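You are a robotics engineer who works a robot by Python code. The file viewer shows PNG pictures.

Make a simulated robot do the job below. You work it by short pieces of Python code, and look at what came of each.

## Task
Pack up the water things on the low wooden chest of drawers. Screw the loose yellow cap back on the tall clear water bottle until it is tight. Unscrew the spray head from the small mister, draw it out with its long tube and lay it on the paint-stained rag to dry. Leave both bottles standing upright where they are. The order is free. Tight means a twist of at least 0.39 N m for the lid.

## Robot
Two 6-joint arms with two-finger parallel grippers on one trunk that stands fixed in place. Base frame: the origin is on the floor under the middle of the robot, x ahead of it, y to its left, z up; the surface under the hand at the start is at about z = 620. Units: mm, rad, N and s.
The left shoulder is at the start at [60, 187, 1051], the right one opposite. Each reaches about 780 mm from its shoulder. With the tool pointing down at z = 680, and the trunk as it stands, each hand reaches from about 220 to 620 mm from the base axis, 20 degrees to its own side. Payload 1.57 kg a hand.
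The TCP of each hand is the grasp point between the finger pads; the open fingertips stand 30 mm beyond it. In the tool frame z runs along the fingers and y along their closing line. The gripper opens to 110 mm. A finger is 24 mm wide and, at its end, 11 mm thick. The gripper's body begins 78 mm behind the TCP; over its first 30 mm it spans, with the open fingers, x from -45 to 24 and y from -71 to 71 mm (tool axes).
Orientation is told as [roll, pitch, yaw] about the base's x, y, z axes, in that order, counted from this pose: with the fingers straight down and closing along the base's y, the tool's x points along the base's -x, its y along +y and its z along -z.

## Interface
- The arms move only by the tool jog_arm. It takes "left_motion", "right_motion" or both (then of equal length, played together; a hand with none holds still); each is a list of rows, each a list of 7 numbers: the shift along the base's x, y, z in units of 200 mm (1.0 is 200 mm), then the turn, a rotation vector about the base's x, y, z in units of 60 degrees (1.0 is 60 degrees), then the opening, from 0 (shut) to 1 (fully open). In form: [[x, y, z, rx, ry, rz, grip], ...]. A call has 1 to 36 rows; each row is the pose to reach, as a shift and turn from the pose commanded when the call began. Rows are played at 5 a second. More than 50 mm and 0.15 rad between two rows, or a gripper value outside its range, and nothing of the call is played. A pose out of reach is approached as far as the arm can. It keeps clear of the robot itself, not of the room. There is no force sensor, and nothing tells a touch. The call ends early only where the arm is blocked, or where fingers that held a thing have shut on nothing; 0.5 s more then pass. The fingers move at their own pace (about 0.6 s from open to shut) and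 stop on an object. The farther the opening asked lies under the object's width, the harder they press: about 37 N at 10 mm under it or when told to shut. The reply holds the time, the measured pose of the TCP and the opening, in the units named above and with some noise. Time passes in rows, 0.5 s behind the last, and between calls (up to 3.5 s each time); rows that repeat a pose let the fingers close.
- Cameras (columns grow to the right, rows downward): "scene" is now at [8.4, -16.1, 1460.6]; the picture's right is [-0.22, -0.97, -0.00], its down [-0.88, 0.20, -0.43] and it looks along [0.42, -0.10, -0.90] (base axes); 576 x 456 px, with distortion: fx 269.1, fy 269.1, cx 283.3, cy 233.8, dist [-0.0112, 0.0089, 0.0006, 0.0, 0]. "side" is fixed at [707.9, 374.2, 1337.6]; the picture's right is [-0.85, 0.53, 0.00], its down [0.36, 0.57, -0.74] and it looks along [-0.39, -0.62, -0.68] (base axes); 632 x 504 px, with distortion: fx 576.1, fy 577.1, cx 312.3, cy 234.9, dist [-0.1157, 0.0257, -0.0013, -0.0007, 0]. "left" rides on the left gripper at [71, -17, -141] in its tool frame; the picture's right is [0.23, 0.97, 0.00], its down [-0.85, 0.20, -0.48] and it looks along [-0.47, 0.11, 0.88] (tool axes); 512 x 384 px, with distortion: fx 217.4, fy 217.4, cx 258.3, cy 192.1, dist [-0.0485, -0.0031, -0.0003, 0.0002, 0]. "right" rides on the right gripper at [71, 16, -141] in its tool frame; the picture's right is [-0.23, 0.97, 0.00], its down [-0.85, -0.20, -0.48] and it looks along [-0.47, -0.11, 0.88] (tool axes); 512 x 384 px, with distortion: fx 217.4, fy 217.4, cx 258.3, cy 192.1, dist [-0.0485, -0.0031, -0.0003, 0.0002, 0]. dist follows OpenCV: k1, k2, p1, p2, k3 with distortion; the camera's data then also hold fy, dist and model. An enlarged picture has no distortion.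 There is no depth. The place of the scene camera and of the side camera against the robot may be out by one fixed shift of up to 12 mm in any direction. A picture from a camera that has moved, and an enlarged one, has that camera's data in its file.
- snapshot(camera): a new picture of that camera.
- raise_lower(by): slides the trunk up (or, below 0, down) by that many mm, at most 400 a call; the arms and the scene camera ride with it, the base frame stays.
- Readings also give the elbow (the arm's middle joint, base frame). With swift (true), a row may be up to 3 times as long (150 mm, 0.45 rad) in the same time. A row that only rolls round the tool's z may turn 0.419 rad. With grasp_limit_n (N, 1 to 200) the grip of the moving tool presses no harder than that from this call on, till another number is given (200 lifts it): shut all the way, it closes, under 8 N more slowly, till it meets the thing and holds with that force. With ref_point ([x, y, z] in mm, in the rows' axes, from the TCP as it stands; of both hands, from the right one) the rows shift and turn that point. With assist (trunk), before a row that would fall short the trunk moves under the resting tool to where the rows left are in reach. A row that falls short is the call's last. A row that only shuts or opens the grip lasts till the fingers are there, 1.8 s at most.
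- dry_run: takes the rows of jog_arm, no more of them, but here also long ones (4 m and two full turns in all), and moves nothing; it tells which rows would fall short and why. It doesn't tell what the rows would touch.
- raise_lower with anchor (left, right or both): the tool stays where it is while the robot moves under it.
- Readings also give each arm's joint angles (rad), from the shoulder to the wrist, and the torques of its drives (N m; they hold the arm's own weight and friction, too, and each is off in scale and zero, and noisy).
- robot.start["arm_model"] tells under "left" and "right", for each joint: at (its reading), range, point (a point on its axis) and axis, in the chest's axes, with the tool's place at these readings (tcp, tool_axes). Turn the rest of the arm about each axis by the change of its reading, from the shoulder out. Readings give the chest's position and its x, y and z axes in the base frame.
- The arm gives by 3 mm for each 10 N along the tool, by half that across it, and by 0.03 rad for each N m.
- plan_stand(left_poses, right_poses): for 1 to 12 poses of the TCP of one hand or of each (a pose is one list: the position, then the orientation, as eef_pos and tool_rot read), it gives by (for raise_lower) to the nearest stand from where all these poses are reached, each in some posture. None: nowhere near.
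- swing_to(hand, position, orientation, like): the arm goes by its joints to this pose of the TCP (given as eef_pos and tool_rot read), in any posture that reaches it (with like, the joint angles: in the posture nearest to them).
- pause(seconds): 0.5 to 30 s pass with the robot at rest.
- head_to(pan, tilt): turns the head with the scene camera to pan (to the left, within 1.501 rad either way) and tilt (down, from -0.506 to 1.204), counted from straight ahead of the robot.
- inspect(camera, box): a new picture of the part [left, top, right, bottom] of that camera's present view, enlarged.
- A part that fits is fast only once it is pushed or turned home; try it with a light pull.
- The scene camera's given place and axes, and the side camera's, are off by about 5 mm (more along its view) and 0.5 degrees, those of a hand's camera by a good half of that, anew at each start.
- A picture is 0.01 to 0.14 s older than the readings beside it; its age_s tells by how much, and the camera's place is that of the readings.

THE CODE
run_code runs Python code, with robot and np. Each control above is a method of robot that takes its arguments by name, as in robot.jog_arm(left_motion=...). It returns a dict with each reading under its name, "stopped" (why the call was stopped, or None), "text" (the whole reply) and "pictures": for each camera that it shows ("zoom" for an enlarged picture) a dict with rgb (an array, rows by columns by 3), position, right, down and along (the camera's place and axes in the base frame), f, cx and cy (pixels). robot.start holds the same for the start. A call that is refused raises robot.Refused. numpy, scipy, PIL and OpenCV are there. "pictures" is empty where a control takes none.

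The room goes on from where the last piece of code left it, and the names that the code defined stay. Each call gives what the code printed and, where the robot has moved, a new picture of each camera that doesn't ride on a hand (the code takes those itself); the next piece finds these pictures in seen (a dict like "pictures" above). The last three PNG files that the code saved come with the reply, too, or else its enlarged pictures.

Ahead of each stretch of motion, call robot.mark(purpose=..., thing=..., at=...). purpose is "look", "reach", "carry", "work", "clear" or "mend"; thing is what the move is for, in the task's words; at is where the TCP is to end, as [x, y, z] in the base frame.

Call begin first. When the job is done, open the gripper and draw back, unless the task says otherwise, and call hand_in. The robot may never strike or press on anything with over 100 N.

Request:
begin()

```text
The code runs in /workdir/runs/start0.
t: 0.0
left_eef_pos: [398.0, 84.7, 1038.0]
left_tool_rot: [0.001, 0.001, 0.0]
left_width: 110.0
left_joint angles: [-0.295, 0.244, 0.0, 1.611, 0.0, 1.286, 0.295]
left_joint torques: [-1.7, -9.01, 0.24, -4.68, 0.0, 0.16, -0.08]
left_elbow: [157.3, 158.6, 1318.7]
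right_eef_pos: [438.2, -278.2, 965.9]
right_tool_rot: [0.0, 0.002, -0.001]
right_width: 109.8
right_joint angles: [0.232, 0.426, 0.0, 1.625, 0.0, 1.091, -0.232]
right_joint torques: [-0.81, -9.53, -0.68, -4.16, 0.08, 0.05, -0.06]
right_elbow: [205.7, -222.6, 1297.8]
trunk travel left (down, up): [-579.0, 411.0]
chest position: [1.6, -0.1, 1051.4]
chest axes: [[1.0, 0.0, -0.0012], [0.0, 1.0, 0.0005], [0.0012, -0.0005, 1.0]]
head pan, tilt: [-0.227, 1.121]
at 0 s; pictures: scene, side
```

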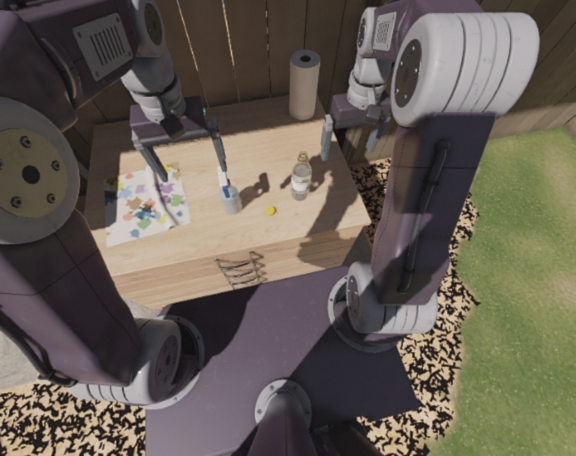

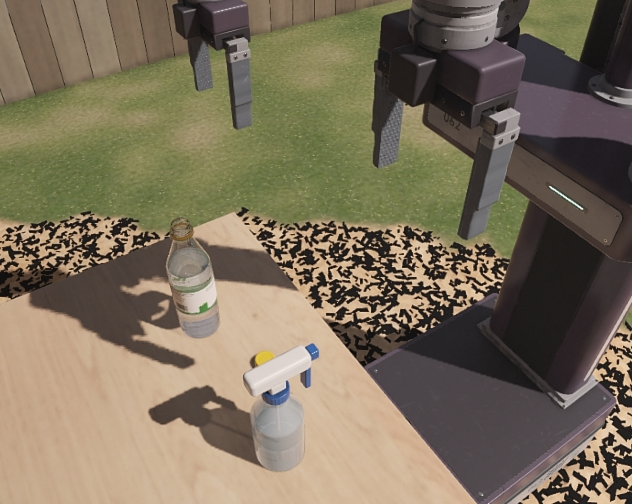

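```python
from PIL import Image
import cv2, json
print(robot.start.keys())
print(robot.start['arm_model'])
for k,v in robot.start['pictures'].items():
    print(k,{a:b for a,b in v.items() if a!='rgb'})
def save(p,name):
    Image.fromarray(np.asarray(p['rgb']).astype(np.uint8)).save(name)
z1=robot.inspect(camera='scene',box=[200,135,330,240]);print(z1['text'])
z2=robot.inspect(camera='side',box=[215,325,365,485])
z3=robot.inspect(camera='side',box=[125,205,275,355])
```

```text
dict_keys(['stopped', 'text', 't', 'left_eef_pos', 'left_tool_rot', 'left_width', 'left_joint angles', 'left_joint torques', 'left_elbow', 'right_eef_pos', 'right_tool_rot', 'right_width', 'right_joint angles', 'right_joint torques', 'right_elbow', 'trunk travel left (down, up)', 'chest position', 'chest axes', 'head pan, tilt', 'pictures', 'arm_model'])
{'left': {'at': [-0.29444, 0.2447, 0.0, 1.61024, 0.00017, 1.28631, 0.29426], 'range': [[-2.25147, 2.25147], [-0.31416, 2.70526], [0.0, 0.0], [0.03491, 2.56563], [-2.86234, 2.86234], [-0.95993, 2.00713], [-3.00197, 3.00197]], 'point': [[58.9, 187.9, -99.7], [58.8, 187.9, 0.3], [78.6, 181.9, 83.5], [155.7, 158.6, 269.5], [238.5, 133.4, 279.1], [395.6, 85.8, 231.4], [395.7, 85.8, 161.4]], 'axis': [[-0.0012, 0.0005, 1.0], [0.2902, 0.957, -0.0001], [0.0, 0.0, 0.0], [0.2902, 0.957, -0.0001], [-0.9189, 0.2787, 0.2792], [0.2901, 0.957, -0.0003], [-0.0013, 0.0007, 1.0]], 'slides': [False, False, False, False, False, False, False], 'tcp': [395.9, 85.7, -11.6], 'tool_axes': [[-1.0, 0.0002, -0.0013], [0.0002, 1.0, -0.0007], [0.0013, -0.0007, -1.0]]}, 'right': {'at': [0.23195, 0.42656, 0.0, 1.62455, -0.00017, 1.09031, -0.23213], 'range': [[-2.25147, 2.25147], [-0.31416, 2.70526], [0.0, 0.0], [0.03491, 2.56563], [-2.86234, 2.86234], [-0.95993, 2.00713], [-3.00197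, 3.00197]], 'point': [[58.9, -186.9, -99.5], [58.8, -186.8, 0.5], [93.2, -195.0, 78.6], [203.1, -220.9, 246.9], [287.6, -240.8, 239.5], [435.1, -275.7, 160.7], [435.2, -275.8, 90.7]], 'axis': [[0.0012, -0.0005, -1.0], [0.2299, 0.9732, -0.0002], [0.0, 0.0, 0.0], [0.2299, 0.9732, -0.0002], [0.8636, -0.2042, -0.461], [0.2299, 0.9732, -0.0003], [0.0012, -0.0006, -1.0]], 'slides': [False, False, False, False, False, False, False], 'tcp': [435.4, -275.9, -82.3], 'tool_axes': [[-1.0, -0.0001, -0.0012], [-0.0001, 1.0, -0.0006], [0.0012, -0.0006, -1.0]]}}
scene {'position': array([   8.4,  -16.1, 1460.6]), 'right': array([-2.243e-01, -9.745e-01, -2.000e-04]), 'down': array([-0.8782,  0.2022, -0.4334]), 'along': array([ 0.4224, -0.097 , -0.9012]), 'f': 269.1, 'cx': 283.3, 'cy': 233.8, 'fy': 269.1, 'dist': array([-0.0112,  0.0089,  0.0006,  0.    ,  0.    ]), 'model': 'radial', 'age_s': 0.031}
right {'position': array([ 368.2, -260.7, 1106.9]), 'right': array([ 2.267e-01,  9.740e-01, -1.000e-04]), 'down': array([ 0.8553, -0.1991,  0.4784]), 'along': array([ 0.4659, -0.1085, -0.8781]), 'f': 217.4, 'cx': 258.3, 'cy': 192.1, 'fy': 217.4, 'dist': array([-0.0485, -0.0031, -0.0003,  0.0002,  0.    ]), 'model': 'radial', 'age_s': 0.036}
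left {'position': array([ 327.3,   68.3, 1179.8]), 'right': array([-2.276e-01,  9.738e-01,  1.000e-04]), 'down': array([0.8559, 0.2   , 0.4768]), 'along': array([ 0.4642,  0.1086, -0.879 ]), 'f': 217.4, 'cx': 258.3, 'cy': 192.1, 'fy': 217.4, 'dist': array([-0.0485, -0.0031, -0.0003,  0.0002,  0.    ]), 'model': 'radial', 'age_s': 0.022}
side {'position': array([ 707.9,  374.2, 1337.6]), 'right': array([-0.8461,  0.533 ,  0.    ]), 'down': array([ 0.3605,  0.5722, -0.7366]), 'along': array([-0.3926, -0.6233, -0.6763]), 'f': 576.1, 'cx': 312.3, 'cy': 234.9, 'fy': 577.1, 'dist': array([-0.1157,  0.0257, -0.0013, -0.0007,  0.    ]), 'model': 'radial', 'age_s': 0.031}
4.32 times; it has an f, cx and cy of its own
at 0 s; pictures: 002_zoom.png, 003_zoom.png, 004_zoom.png
```

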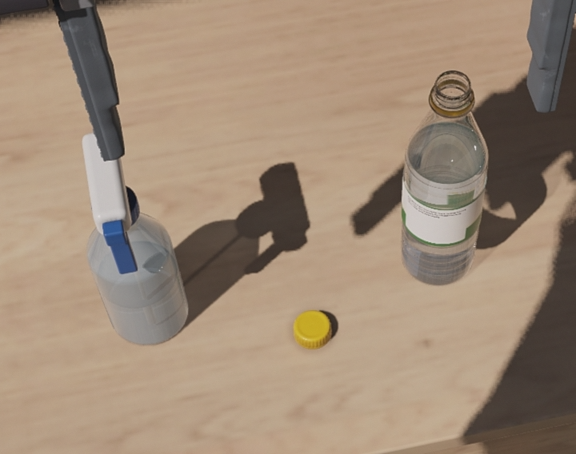

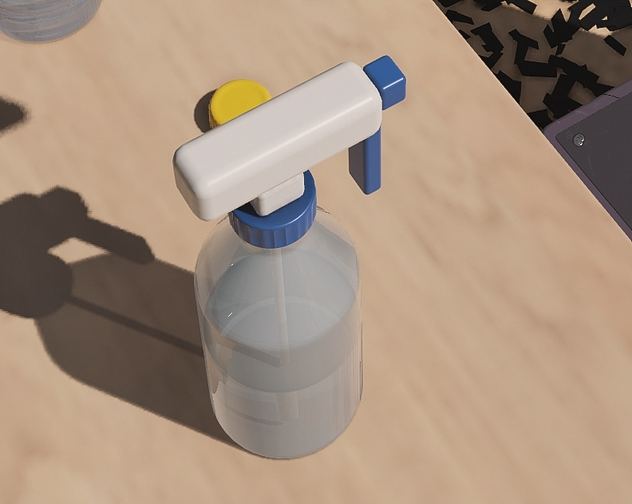

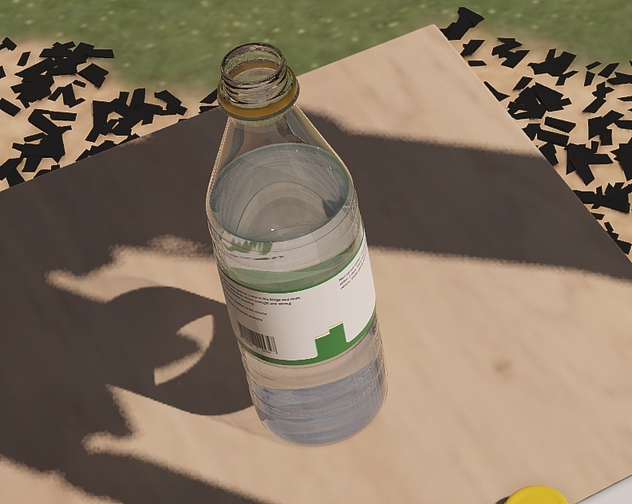

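```python
sl=robot.snapshot(camera='left')['pictures']['left']
sr=robot.snapshot(camera='right')['pictures']['right']
def up(p,name,s=2):
    im=Image.fromarray(np.asarray(p['rgb']).astype(np.uint8)); im.resize((im.width*s,im.height*s),Image.LANCZOS).save(name)
up(sl,'l.png');up(sr,'r.png');up(robot.start['pictures']['scene'],'s.png')
print({a:b for a,b in z1['pictures']['zoom'].items() if a!='rgb'})
```

```text
{'position': array([   8.4,  -16.1, 1460.6]), 'right': array([-2.243e-01, -9.745e-01, -2.000e-04]), 'down': array([-0.8782,  0.2022, -0.4334]), 'along': array([ 0.4224, -0.097 , -0.9012]), 'f': 1161.4, 'cx': 367.3, 'cy': 427.7, 'age_s': 0.031}
at 0 s; pictures: l.png, r.png, s.png
```

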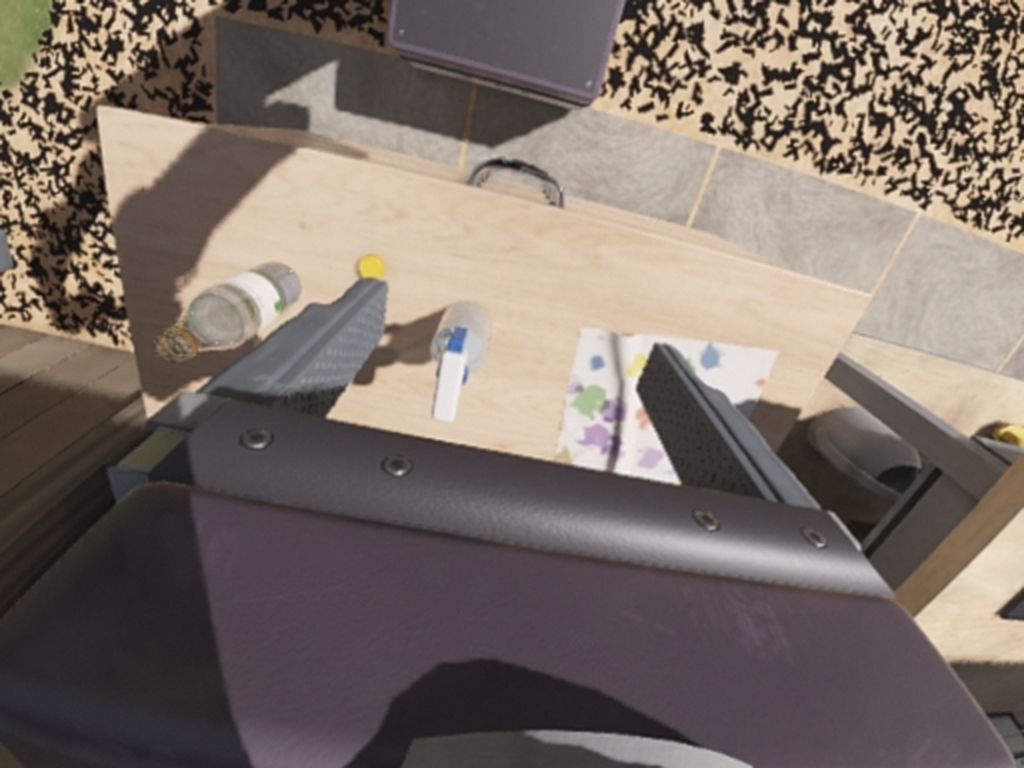

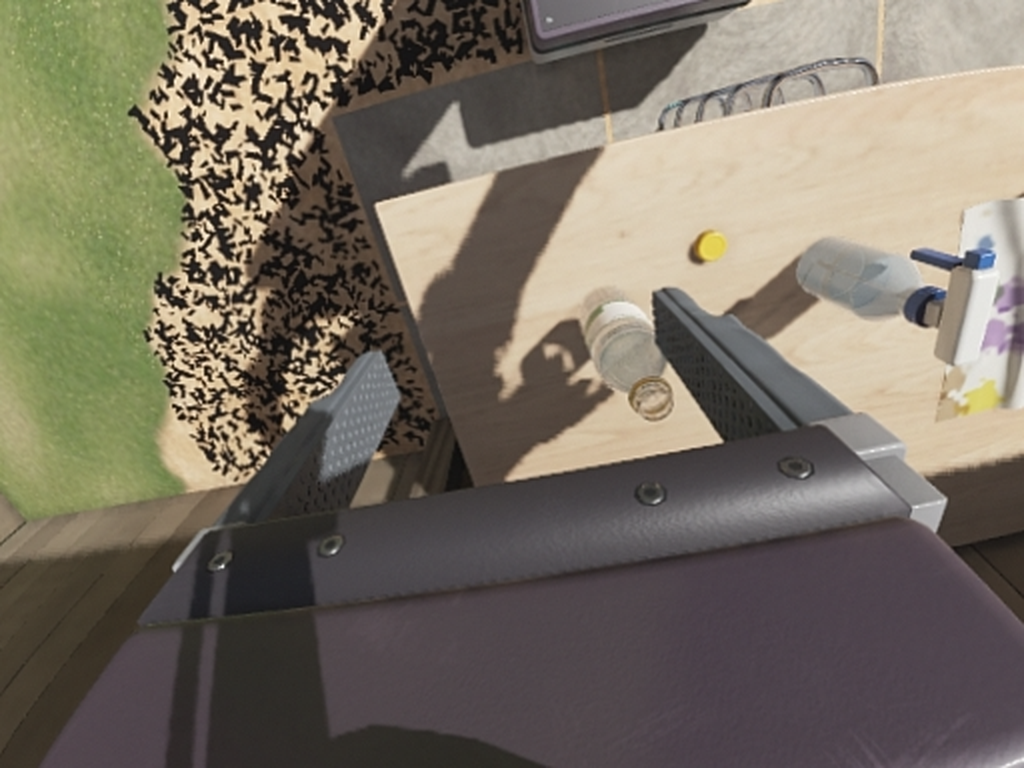

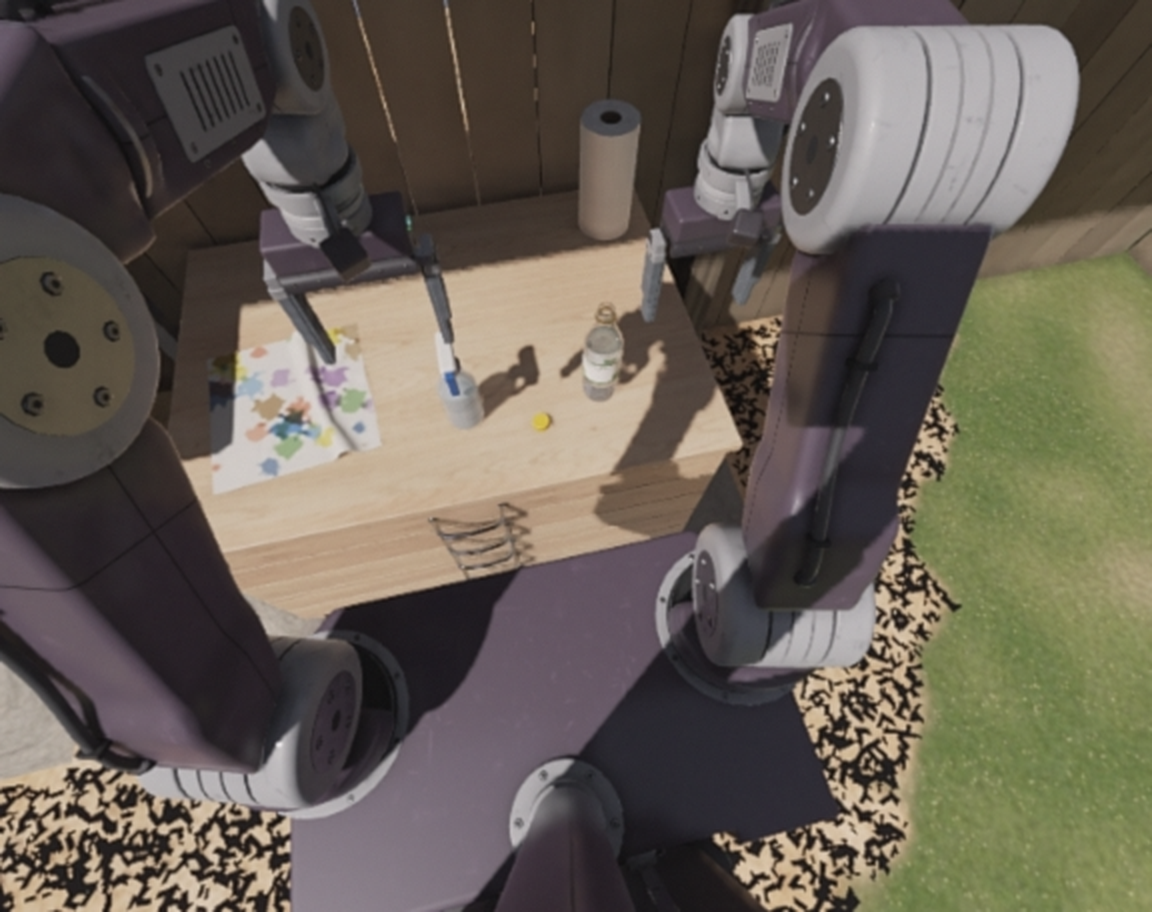

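```python
def Z(cam,box):
    return robot.inspect(camera=cam,box=[int(b) for b in box])['pictures']['zoom']
Z1=z1['pictures']['zoom'];Z2=z2['pictures']['zoom'];Z3=z3['pictures']['zoom']
Z4=Z('right',[270,105,410,215]); Z5=Z('right',[385,100,512,195]); Z6=Z('left',[70,100,260,225])
up(Z4,'a.png');up(Z5,'b.png');up(Z6,'c.png')
```

```text
at 0 s; pictures: a.png, b.png, c.png
```

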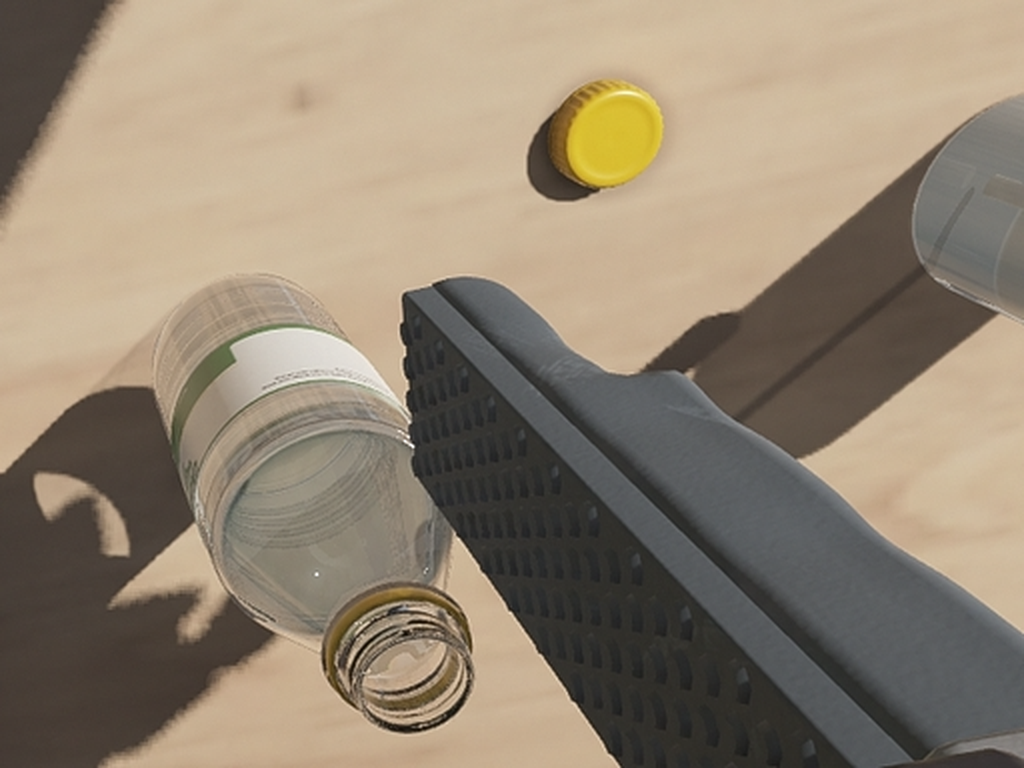

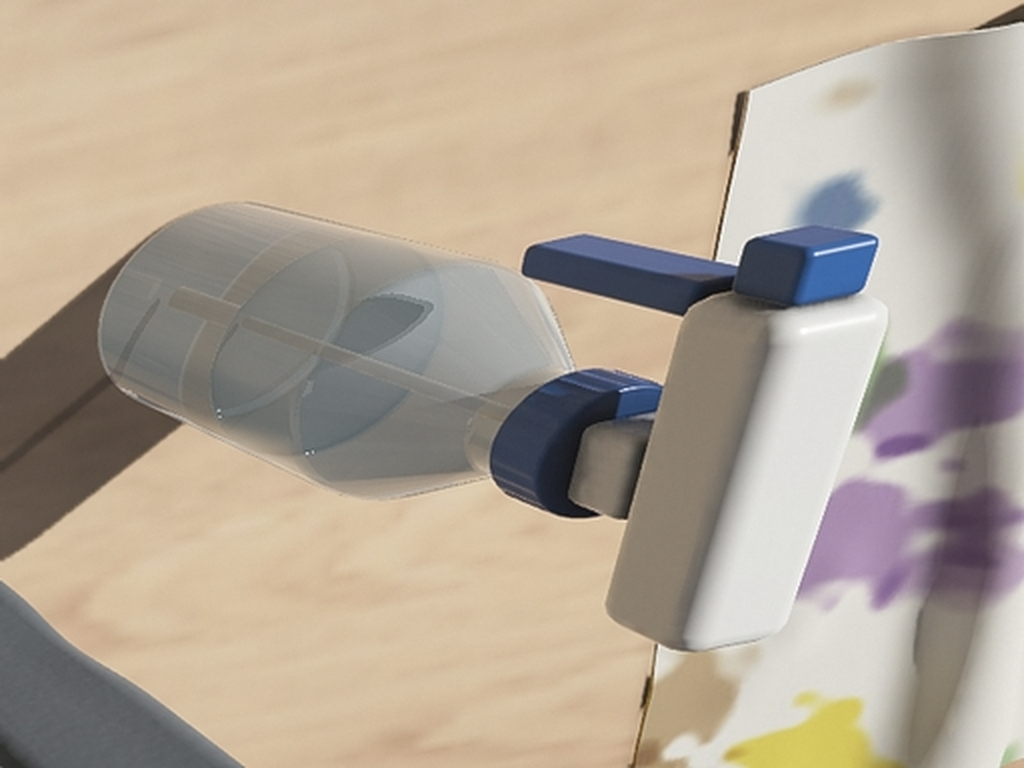

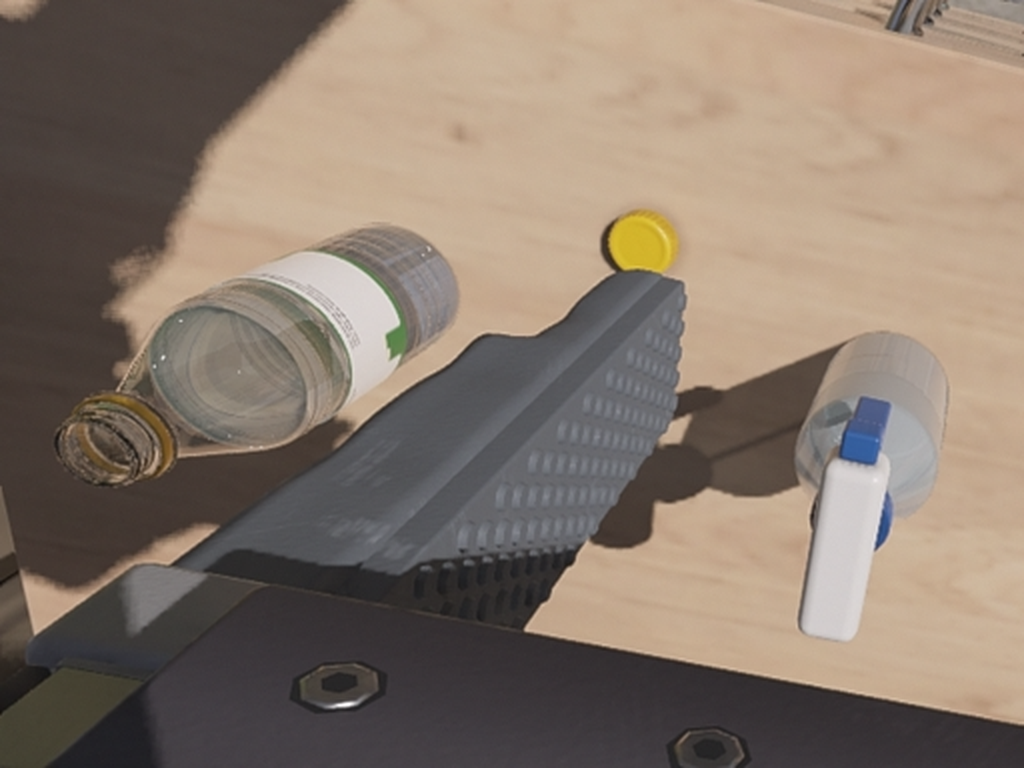

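```python
def ray(p,u,v):
    f=p['f'];fy=p.get('fy',f)
    if 'dist' in p and p['dist'] is not None and np.any(p['dist']):
        K=np.array([[f,0,p['cx']],[0,fy,p['cy']],[0,0,1]])
        x,y=cv2.undistortPoints(np.array([[[u,v]]],float),K,np.array(p['dist'],float))[0,0]
    else: x=(u-p['cx'])/f;y=(v-p['cy'])/fy
    d=np.array(p['right'])*x+np.array(p['down'])*y+np.array(p['along'])
    return np.array(p['position'],float),d/np.linalg.norm(d)
def proj(p,P):
    P=np.atleast_2d(P)-np.array(p['position'])
    c=np.stack([P@p['right'],P@p['down'],P@p['along']],1)
    f=p['f'];fy=p.get('fy',f)
    K=np.array([[f,0,p['cx']],[0,fy,p['cy']],[0,0,1]],float)
    d=np.array(p['dist'],float) if 'dist' in p else np.zeros(5)
    return cv2.projectPoints(c,np.zeros(3),np.zeros(3),K,d)[0][:,0]
def tri(obs,show=True):
    A=np.zeros((3,3));b=np.zeros(3);R=[]
    for p,u,v in obs:
        o,d=ray(p,u,v);M=np.eye(3)-np.outer(d,d);A+=M;b+=M@o;R.append((o,M))
    X=np.linalg.solve(A,b)
    if show: print(X.round(1),[ (M@(o-X)).round(1).tolist() for o,M in R])
    return X
def onz(p,u,v,z):
    o,d=ray(p,u,v);return o+d*(z-o[2])/d[2]
h=lambda p,u,v:(p,(u-.5)/2,(v-.5)/2)
print('cap top');tri([(Z1,313,325),(Z2,240,103),h(Z4,614,138),h(Z6,639,245)]);tri([h(Z4,614,138),h(Z6,639,245)])
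print('knot');tri([(Z1,427,343),(Z3,501,367),h(Z4,302,97),h(Z6,459,132)]);tri([h(Z4,302,97),h(Z6,459,132)])
print('mouth');tri([(Z1,453,85),(Z3,252,64),h(Z4,413,683),h(Z6,99,452)]);tri([h(Z4,413,683),h(Z6,99,452)])
print('nozzle top');tri([(Z1,114,229),(Z2,385,69),h(Z5,838,270),h(Z6,862,440)]);tri([h(Z5,838,270),h(Z6,862,440)])
print('head rear top');tri([(Z2,188,162),h(Z5,735,640),h(Z6,829,632)])
print('head front top');tri([(Z2,360,78),h(Z5,830,331),h(Z6,856,470),(Z1,111,218)])
```

```text
cap top
[499.4 -81.3 635.4] [[-2.1, -1.2, -1.1], [3.0, -1.8, 0.3], [3.1, 3.0, 2.1], [-4.0, -0.0, -1.2]]
[497.6 -79.8 640.1] [[3.7, 0.1, 1.1], [-3.7, -0.1, -1.1]]
knot
[ 468.9 -171.6  621.8] [[-1.9, -0.8, -0.9], [3.3, -2.0, 0.4], [2.6, 3.3, 1.2], [-4.0, -0.6, -0.7]]
[ 466.9 -169.5  627.7] [[3.4, 0.2, 0.8], [-3.4, -0.2, -0.8]]
mouth
[ 550.7 -201.3  832.9] [[-1.6, -0.7, -1.1], [2.2, -0.9, 0.4], [2.5, 2.2, 2.2], [-3.1, -0.7, -1.4]]
[ 548.3 -199.6  836.5] [[2.8, -0.1, 1.8], [-2.8, 0.1, -1.8]]
nozzle top
[498.5  48.8 811.7] [[-1.5, -1.3, -1.2], [3.2, -2.0, -0.0], [3.0, 1.9, 3.5], [-4.8, 1.3, -2.2]]
[497.   50.2 813.7] [[4.3, -0.0, 1.9], [-4.3, 0.0, -1.9]]
head rear top
[580.2  49.4 816.5] [[2.4, -2.3, 0.8], [2.2, 0.6, 2.3], [-4.6, 1.6, -3.2]]
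head front top
[509.2  48.9 813.2] [[3.1, -2.4, 0.4], [4.1, 1.9, 4.0], [-4.1, 1.1, -2.0], [-3.0, -0.6, -2.4]]
at 0 s; pictures: none, as the robot has not moved
```

```python
Z7=Z('side',[340,0,632,250]); Z8=Z('scene',[85,140,225,255]); Z9=Z('scene',[110,40,250,190])
up(Z7,'a.png');up(Z8,'b.png');up(Z9,'c.png')
S0=robot.start['pictures']['scene']
for n,(u,v) in dict(r1=(214,492),r2=(381,445),r3=(357,324),r4=(208,360),t1=(742,447),t2=(190,250),roll=(603,220)).items(): print(n,onz(S0,u/2,v/2,621).round())
for n,(u,v) in dict(t1=(100,107),t3=(869,294),r2=(582,328),r1=(778,351)).items(): print(n,onz(sl,u/2,v/2,621).round())
```

```text
r1 [492. 488. 621.]
r2 [519. 204. 621.]
r3 [805. 229. 621.]
r4 [781. 514. 621.]
t1 [ 372. -417.  621.]
t2 [1093.  569.  621.]
roll [ 981. -323.  621.]
t1 [ 377. -416.  621.]
t3 [377. 573. 621.]
r2 [517. 205. 621.]
r1 [485. 489. 621.]
at 0 s; pictures: a.png, b.png, c.png
```

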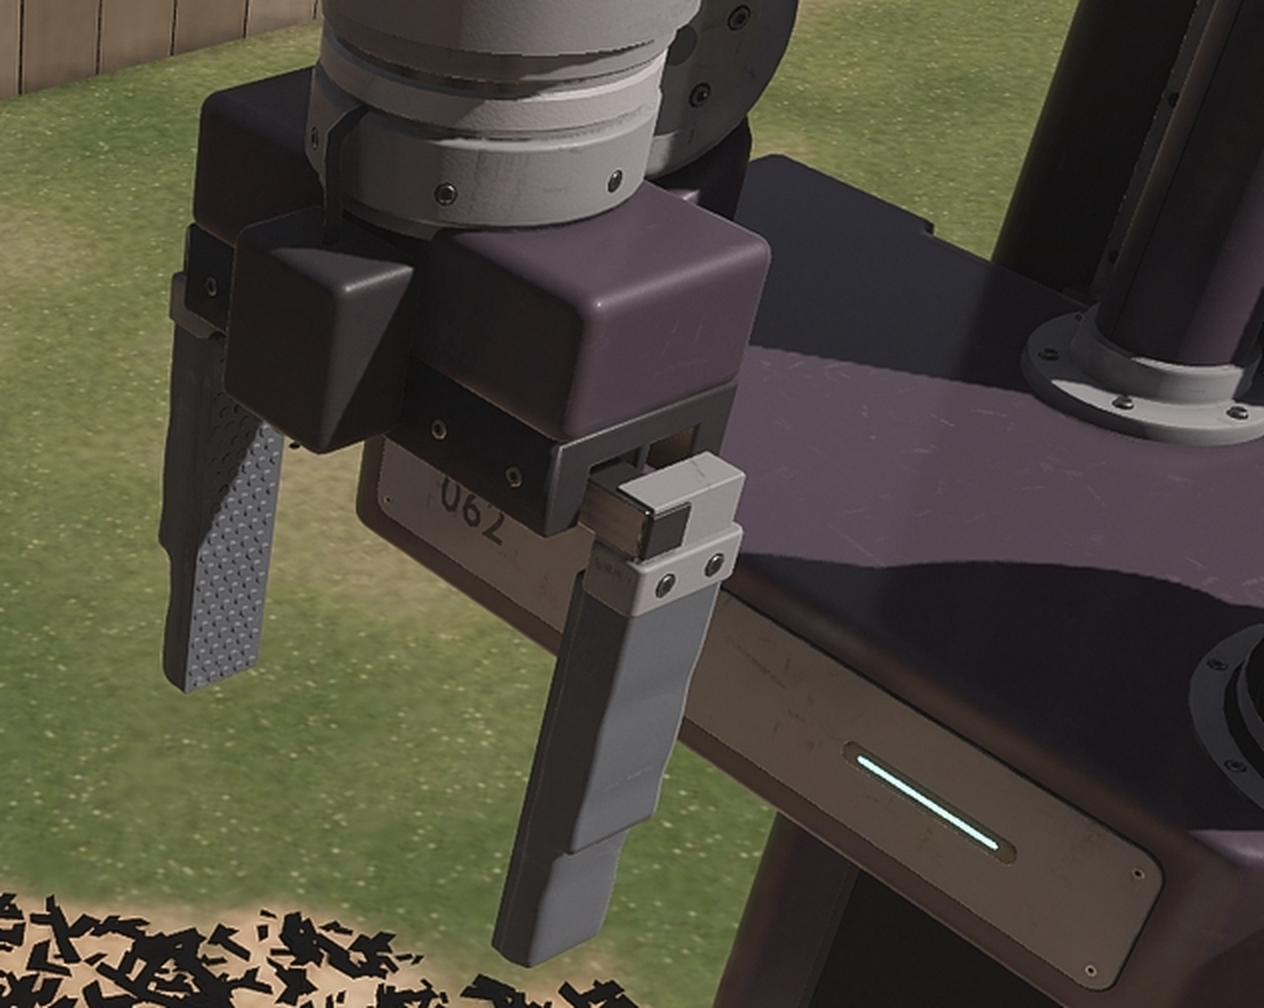

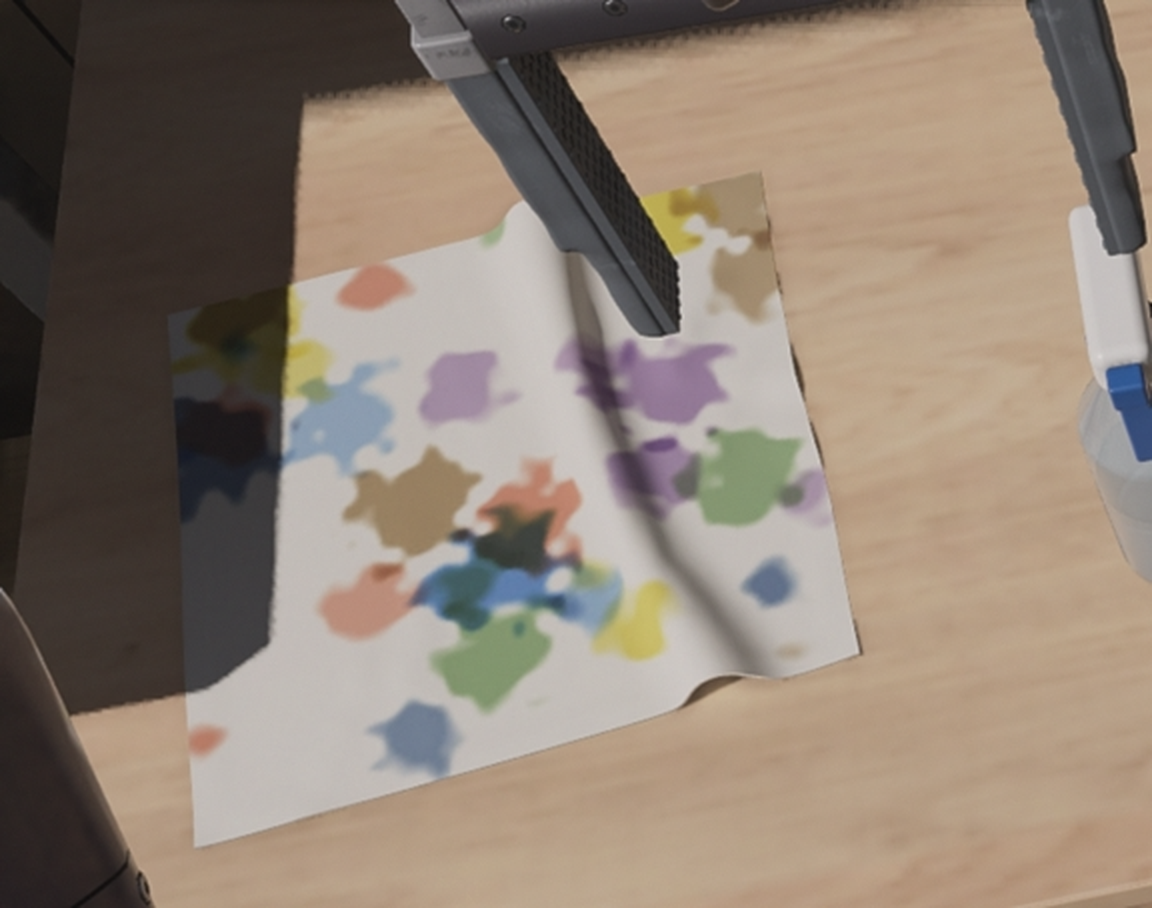

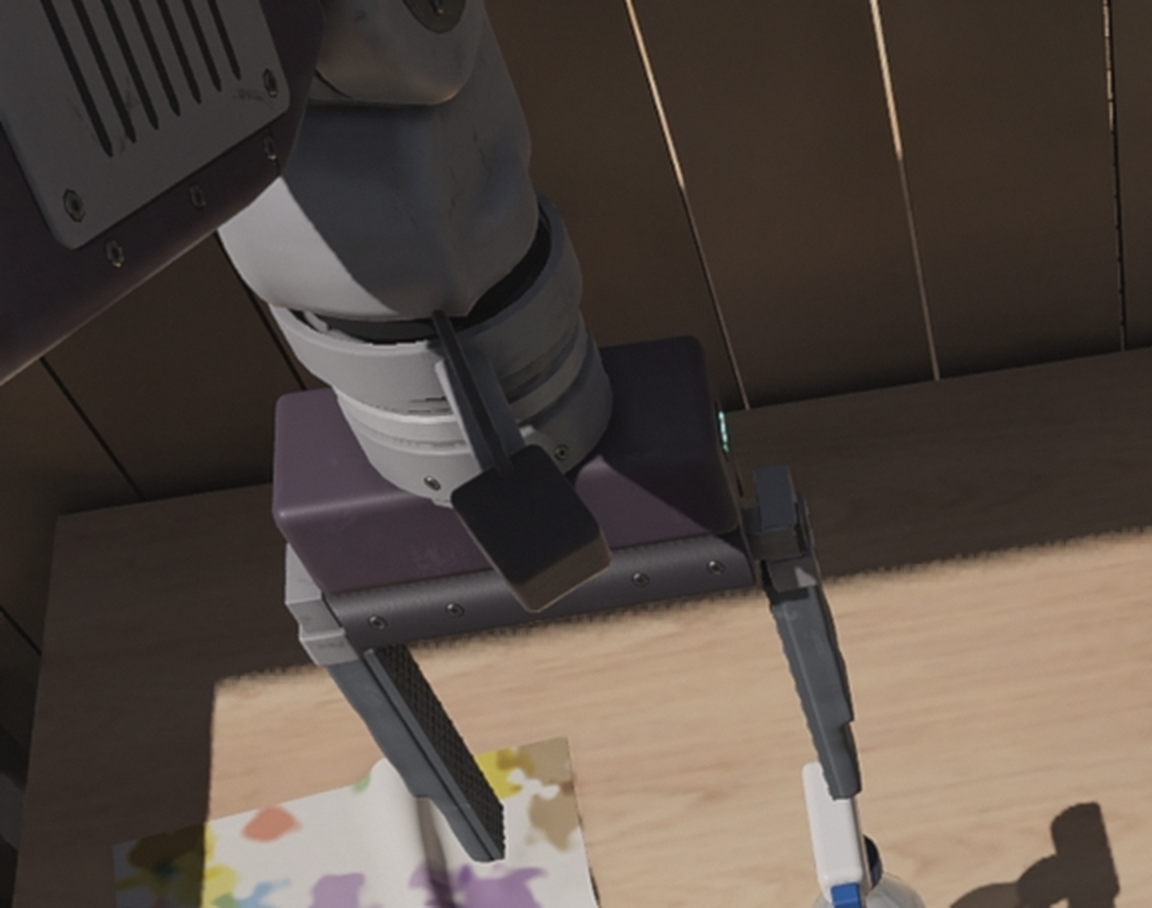

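```python
from scipy.spatial.transform import Rotation as Ro
from scipy.optimize import least_squares
R0=np.diag([-1.,1,-1])
def Rtool(rpy): return Ro.from_euler('xyz',rpy).as_matrix()@R0
def rpy(R): return Ro.from_matrix(R@R0.T).as_euler('xyz')
# bundle adjust 4 cameras
cams={'scene':[Z1,Z8,Z9,S0],'side':[Z2,Z3,Z7],'right':[Z4,Z5,sr],'left':[Z6,sl]}
def adj(p,d):
    q=dict(p);R=Ro.from_rotvec(d[3:]).as_matrix()
    q['position']=np.array(p['position'])+d[:3]
    for k in('right','down','along'): q[k]=R@np.array(p[k])
    return q
for k,v in cams.items(): print(k,[ (p['position'],p['along']) for p in v])
pts={'cap':[('scene',Z1,313,325),('side',Z2,240,103),('right',)+h(Z4,614,138),('left',)+h(Z6,639,245)],
'knot':[('scene',Z1,427,343),('side',Z3,501,367),('right',)+h(Z4,302,97),('left',)+h(Z6,459,132)],
'mouth':[('scene',Z1,453,85),('side',Z3,252,64),('right',)+h(Z4,413,683),('left',)+h(Z6,99,452)],
'noz':[('scene',Z1,114,229),('side',Z2,385,69),('right',)+h(Z5,838,270),('left',)+h(Z6,862,440)],
't1':[('scene',)+h(S0,742,447),('side',Z3,435,24),('right',)+h(sr,375,203),('left',)+h(sl,99,106)],
'r2':[('scene',)+h(Z8,860,654),('right',)+h(Z5,749,91),('left',)+h(sl,582,328)],
'r1':[('scene',)+h(Z8,195,846),('left',)+h(sl,779,351)],
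}
names=list(cams);X0=np.array([tri([o[1:] for o in v],False) for v in pts.values()])
LT=np.array([398.0,84.7,1038.0]);RT=np.array([438.2,-278.2,965.9])
known=[(LT+[12,-55,-30],('side',)+h(Z7,186,692)),(LT+[-12,-55,-30],('side',)+h(Z7,256,664)),(LT+[12,55,-30],('side',)+h(Z7,492,943)),(LT+[-12,55,-30],('scene',)+h(Z8,679,331))]
def res(x):
    r=[];C=x[:24].reshape(4,6);X=x[24:].reshape(-1,3)
    for i,n in enumerate(names):
        sp,sr_=(6,0.005) if i<2 else (2,0.004)
        r+=list(C[i,:3]/sp)+list(C[i,3:]/sr_)
    for P,v in zip(X,pts.values()):
        for n,p,u,w in v:
            r+=list((proj(adj(p,C[names.index(n)]),P)[0]-[u,w])/p['f']/0.0015)
    for P,(n,p,u,w) in known: r+=list((proj(adj(p,C[names.index(n)]),P)[0]-[u,w])/p['f']/0.005)
    r.append((X[1,2]-X[4,2])/1.);r.append((X[1,2]-620)/3.)
    return np.array(r)
s=least_squares(res,np.r_[np.zeros(24),X0.ravel()],x_scale=np.r_[np.tile([1,1,1,.002,.002,.002],4),np.ones(X0.size)])
C=dict(zip(names,s.x[:24].reshape(4,6)));print(s.cost)
np.set_printoptions(suppress=True,precision=4,linewidth=150)
print(C);print(dict(zip(pts,s.x[24:].reshape(-1,3).round(1))))
```

```text
scene [(array([   8.4,  -16.1, 1460.6]), array([ 0.4224, -0.097 , -0.9012])), (array([   8.4,  -16.1, 1460.6]), array([ 0.4224, -0.097 , -0.9012])), (array([   8.4,  -16.1, 1460.6]), array([ 0.4224, -0.097 , -0.9012])), (array([   8.4,  -16.1, 1460.6]), array([ 0.4224, -0.097 , -0.9012]))]
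side [(array([ 707.9,  374.2, 1337.6]), array([-0.3926, -0.6233, -0.6763])), (array([ 707.9,  374.2, 1337.6]), array([-0.3926, -0.6233, -0.6763])), (array([ 707.9,  374.2, 1337.6]), array([-0.3926, -0.6233, -0.6763]))]
right [(array([ 368.2, -260.7, 1106.9]), array([ 0.4659, -0.1085, -0.8781])), (array([ 368.2, -260.7, 1106.9]), array([ 0.4659, -0.1085, -0.8781])), (array([ 368.2, -260.7, 1106.9]), array([ 0.4659, -0.1085, -0.8781]))]
left [(array([ 327.3,   68.3, 1179.8]), array([ 0.4642,  0.1086, -0.879 ])), (array([ 327.3,   68.3, 1179.8]), array([ 0.4642,  0.1086, -0.879 ]))]
12.356976142388687
{'scene': array([-2.0669,  0.062 , -0.2606, -0.0015, -0.0027,  0.0043]), 'side': array([-0.9556,  4.1042, -0.6008, -0.0018,  0.0011, -0.0036]), 'right': array([-2.5122, -0.6099, -3.1931, -0.005 ,  0.0017,  0.0025]), 'left': array([ 2.7772, -0.261 ,  0.4045,  0.0008,  0.0001, -0.0003])}
{'cap': array([498.4, -81.3, 634. ]), 'knot': array([ 467.7, -171.8,  620.7]), 'mouth': array([ 549.1, -200.8,  832.9]), 'noz': array([497.8,  49.7, 809.3]), 't1': array([ 377.9, -418.9,  620.1]), 'r2': array([517.7, 203.4, 623.2]), 'r1': array([487.4, 490.7, 619.7])}
at 0 s; pictures: none, as the robot has not moved
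```

```python
def circ(c,r,z,n=60):
    t=np.linspace(0,2*np.pi,n);return np.stack([c[0]+r*np.cos(t),c[1]+r*np.sin(t),z+0*t],1)
def boxl(c,hs,R=np.eye(3)):
    L=[]
    for ax in range(3):
        for a in(-1,1):
            for b in(-1,1):
                p=np.zeros((2,3));p[:,ax]=[-1,1];p[:,(ax+1)%3]=a;p[:,(ax+2)%3]=b
                L.append(np.array(c)+(p*hs)@R.T)
    return L
def over(p,lines,name,s=2,col=(255,0,0)):
    im=np.asarray(p['rgb']).astype(np.uint8);im=cv2.resize(im,None,fx=s,fy=s,interpolation=cv2.INTER_CUBIC)
    for l in lines:
        q=(proj(p,l)+.5)*s-.5
        cv2.polylines(im,[np.round(q*16).astype(np.int32)],False,col,1,cv2.LINE_AA,4)
    Image.fromarray(im).save(name)
M=np.array([551.5,50.]);B=np.array([549.1,-200.8]);CP=np.array([498.4,-81.3])
def models():
    L=[circ(M,32,620),circ(M,32,730),circ(M,17,762),circ(M,17,777)]+boxl([543,50,800],[39,12,13])+boxl([498,50,803],[6,6,6])
    L+=[circ(B,31,622),circ(B,31,765),circ(B,13,833),circ(B,16.5,816),circ(CP,15.5,620),circ(CP,15.5,634)]
    return L
L=models()
over(adj(Z2,C['side']),L,'a.png');over(adj(Z5,C['right']),L,'b.png');over(adj(Z1,C['scene']),L,'c.png')
```

```text
at 0 s; pictures: a.png, b.png, c.png
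```

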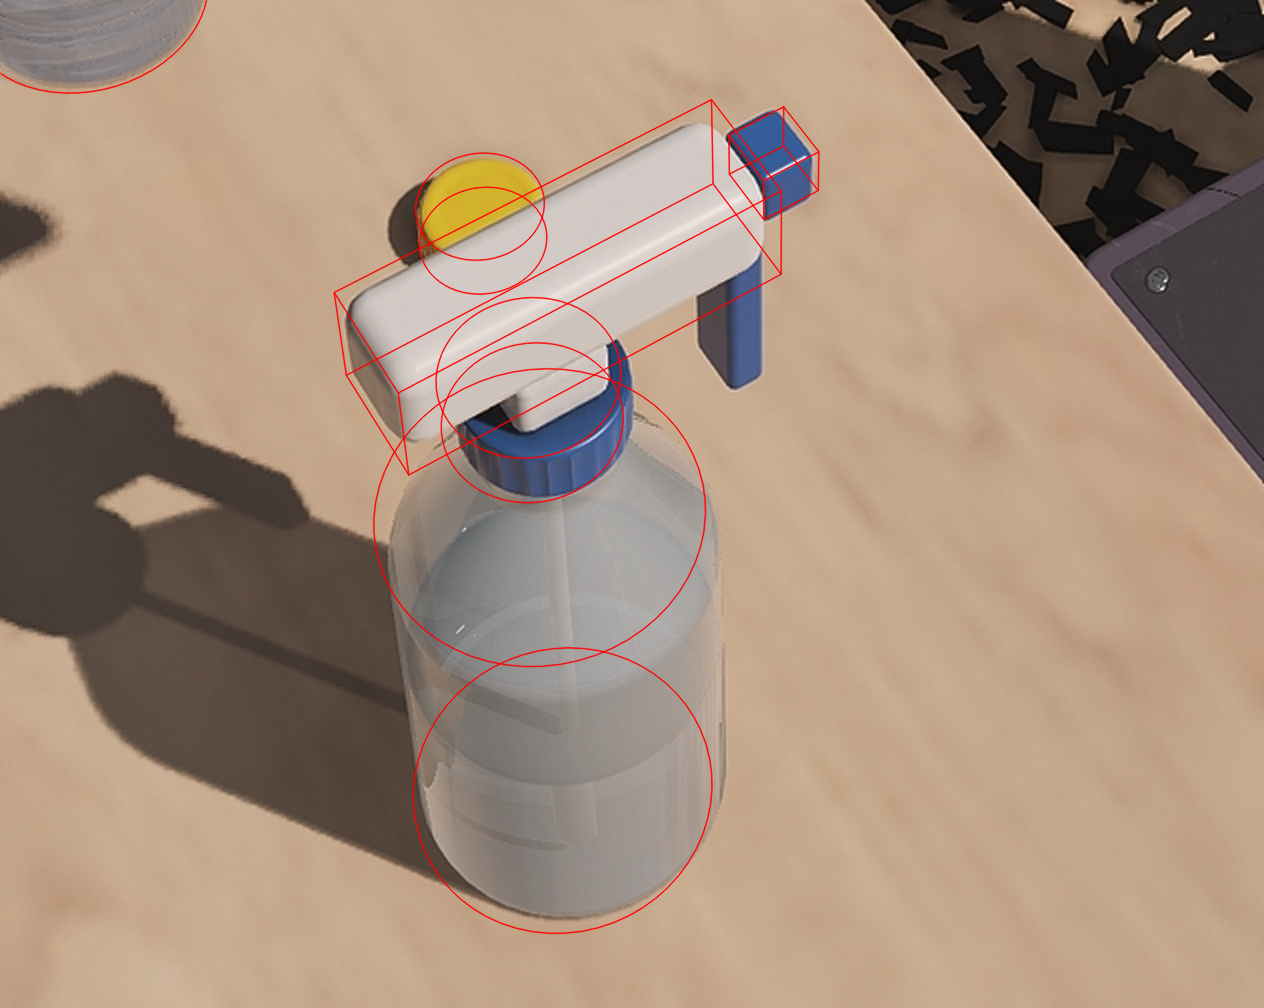

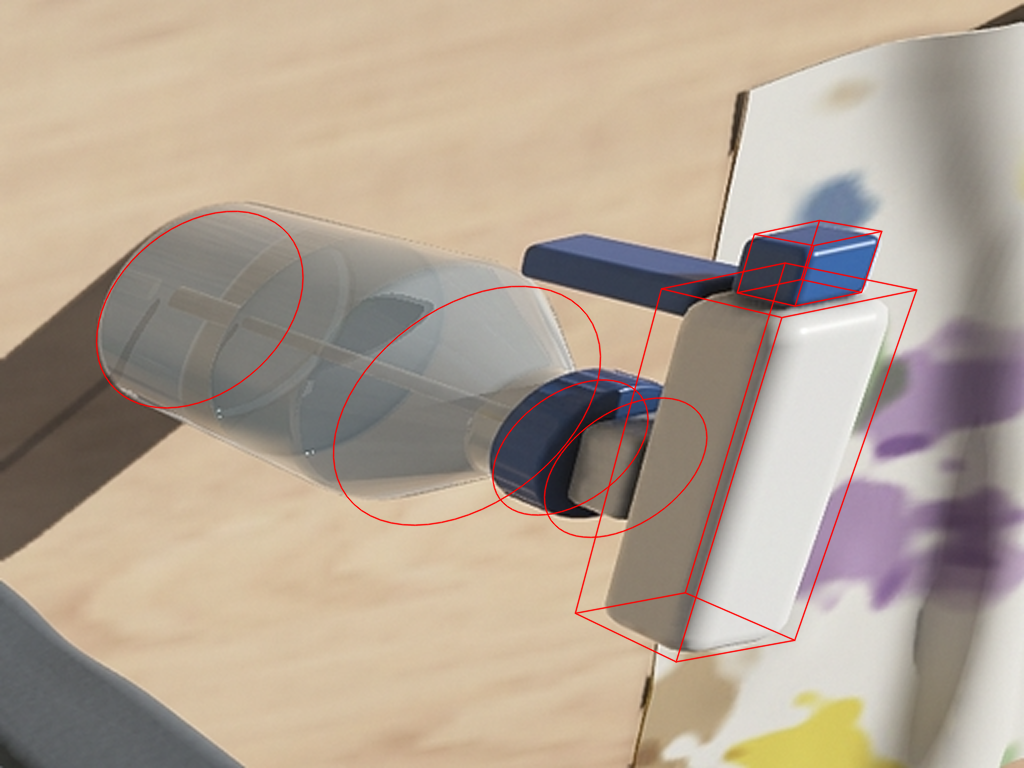

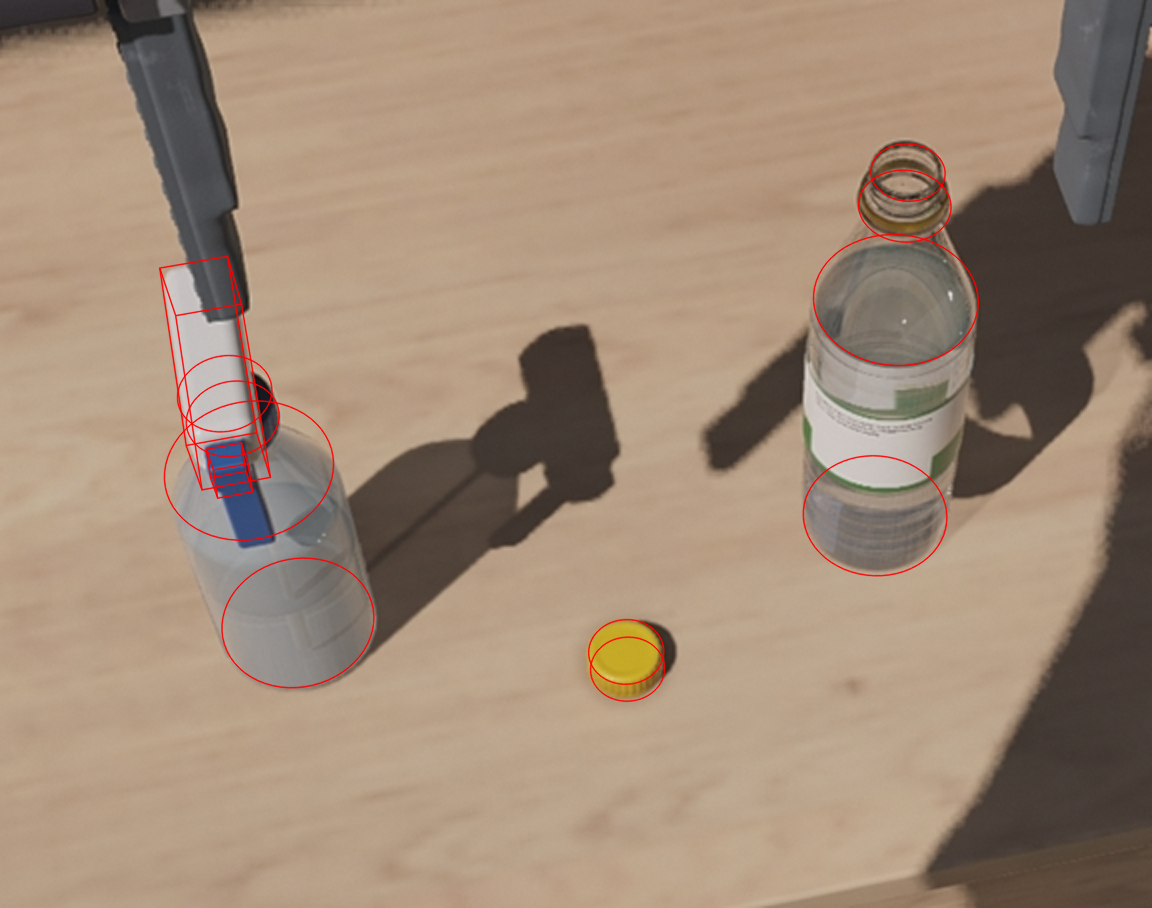

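```python
M=np.array([549.0,49.]);
def models():
    L=[circ(M,32,624),circ(M,32,720),circ(M,16.5,759),circ(M,16.5,773)]+boxl([543,49.2,800],[38,10.5,11.5])+boxl([498.5,49.7,803],[6,6,6])
    L+=[np.array([[*M,630],[*M,760]])]
    L+=[circ(B,31,626),circ(B,31,765),circ(B,13,833),circ(B,16.5,818),circ(CP,15,620),circ(CP,15,634)]
    return L
L=models()
over(adj(Z2,C['side']),L,'a.png');over(adj(Z6,C['left']),L,'b.png');over(adj(Z3,C['side']),L,'c.png')
AM=robot.start['arm_model']
CH0=np.array(robot.start['chest position']);CA=np.array(robot.start['chest axes']).T
def fk(side,q,dz=0,pts=False):
    m=AM[side];R=np.eye(3);t=np.zeros(3);P=[]
    for i in range(7):
        p=np.array(m['point'][i]);a=np.array(m['axis'][i]);P.append(R@p+t)
        if i==2: continue
        Ri=Ro.from_rotvec(a/np.linalg.norm(a)*(q[i]-m['at'][i])).as_matrix()
        t=R@(p-Ri@p)+t;R=R@Ri
    ch=CH0+[0,0,dz]
    T=CA@(R@np.array(m['tcp'])+t)+ch;Rt=CA@R@np.array(m['tool_axes']).T
    if pts: return T,Rt,np.array(P)@CA.T+ch
    return T,Rt
IDX=[0,1,3,4,5,6]
def ik(side,T,R,q0,dz=0):
    rg=np.array(AM[side]['range'])[IDX]
    def f(x):
        q=np.zeros(7);q[IDX]=x;t,r=fk(side,q,dz)
        return np.r_[(t-T),200*Ro.from_matrix(r@R.T).as_rotvec()]
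    s=least_squares(f,np.clip(np.array(q0)[IDX],rg[:,0]+1e-4,rg[:,1]-1e-4),bounds=(rg[:,0],rg[:,1]),max_nfev=60)
    q=np.zeros(7);q[IDX]=s.x;return q,np.sqrt(2*s.cost)
for sd in('left','right'): print(fk(sd,robot.start[sd+'_joint angles']))
```

```text
(array([ 397.316 ,   85.4927, 1039.4238]), array([[-1.    ,  0.0001,  0.0004],
       [ 0.0001,  1.    , -0.0001],
       [-0.0004, -0.0001, -1.    ]]))
(array([ 436.6431, -275.8801,  968.549 ]), array([[-1.    ,  0.0002, -0.0005],
       [ 0.0002,  1.    ,  0.0002],
       [ 0.0005,  0.0002, -1.    ]]))
at 0 s; pictures: a.png, b.png, c.png
```

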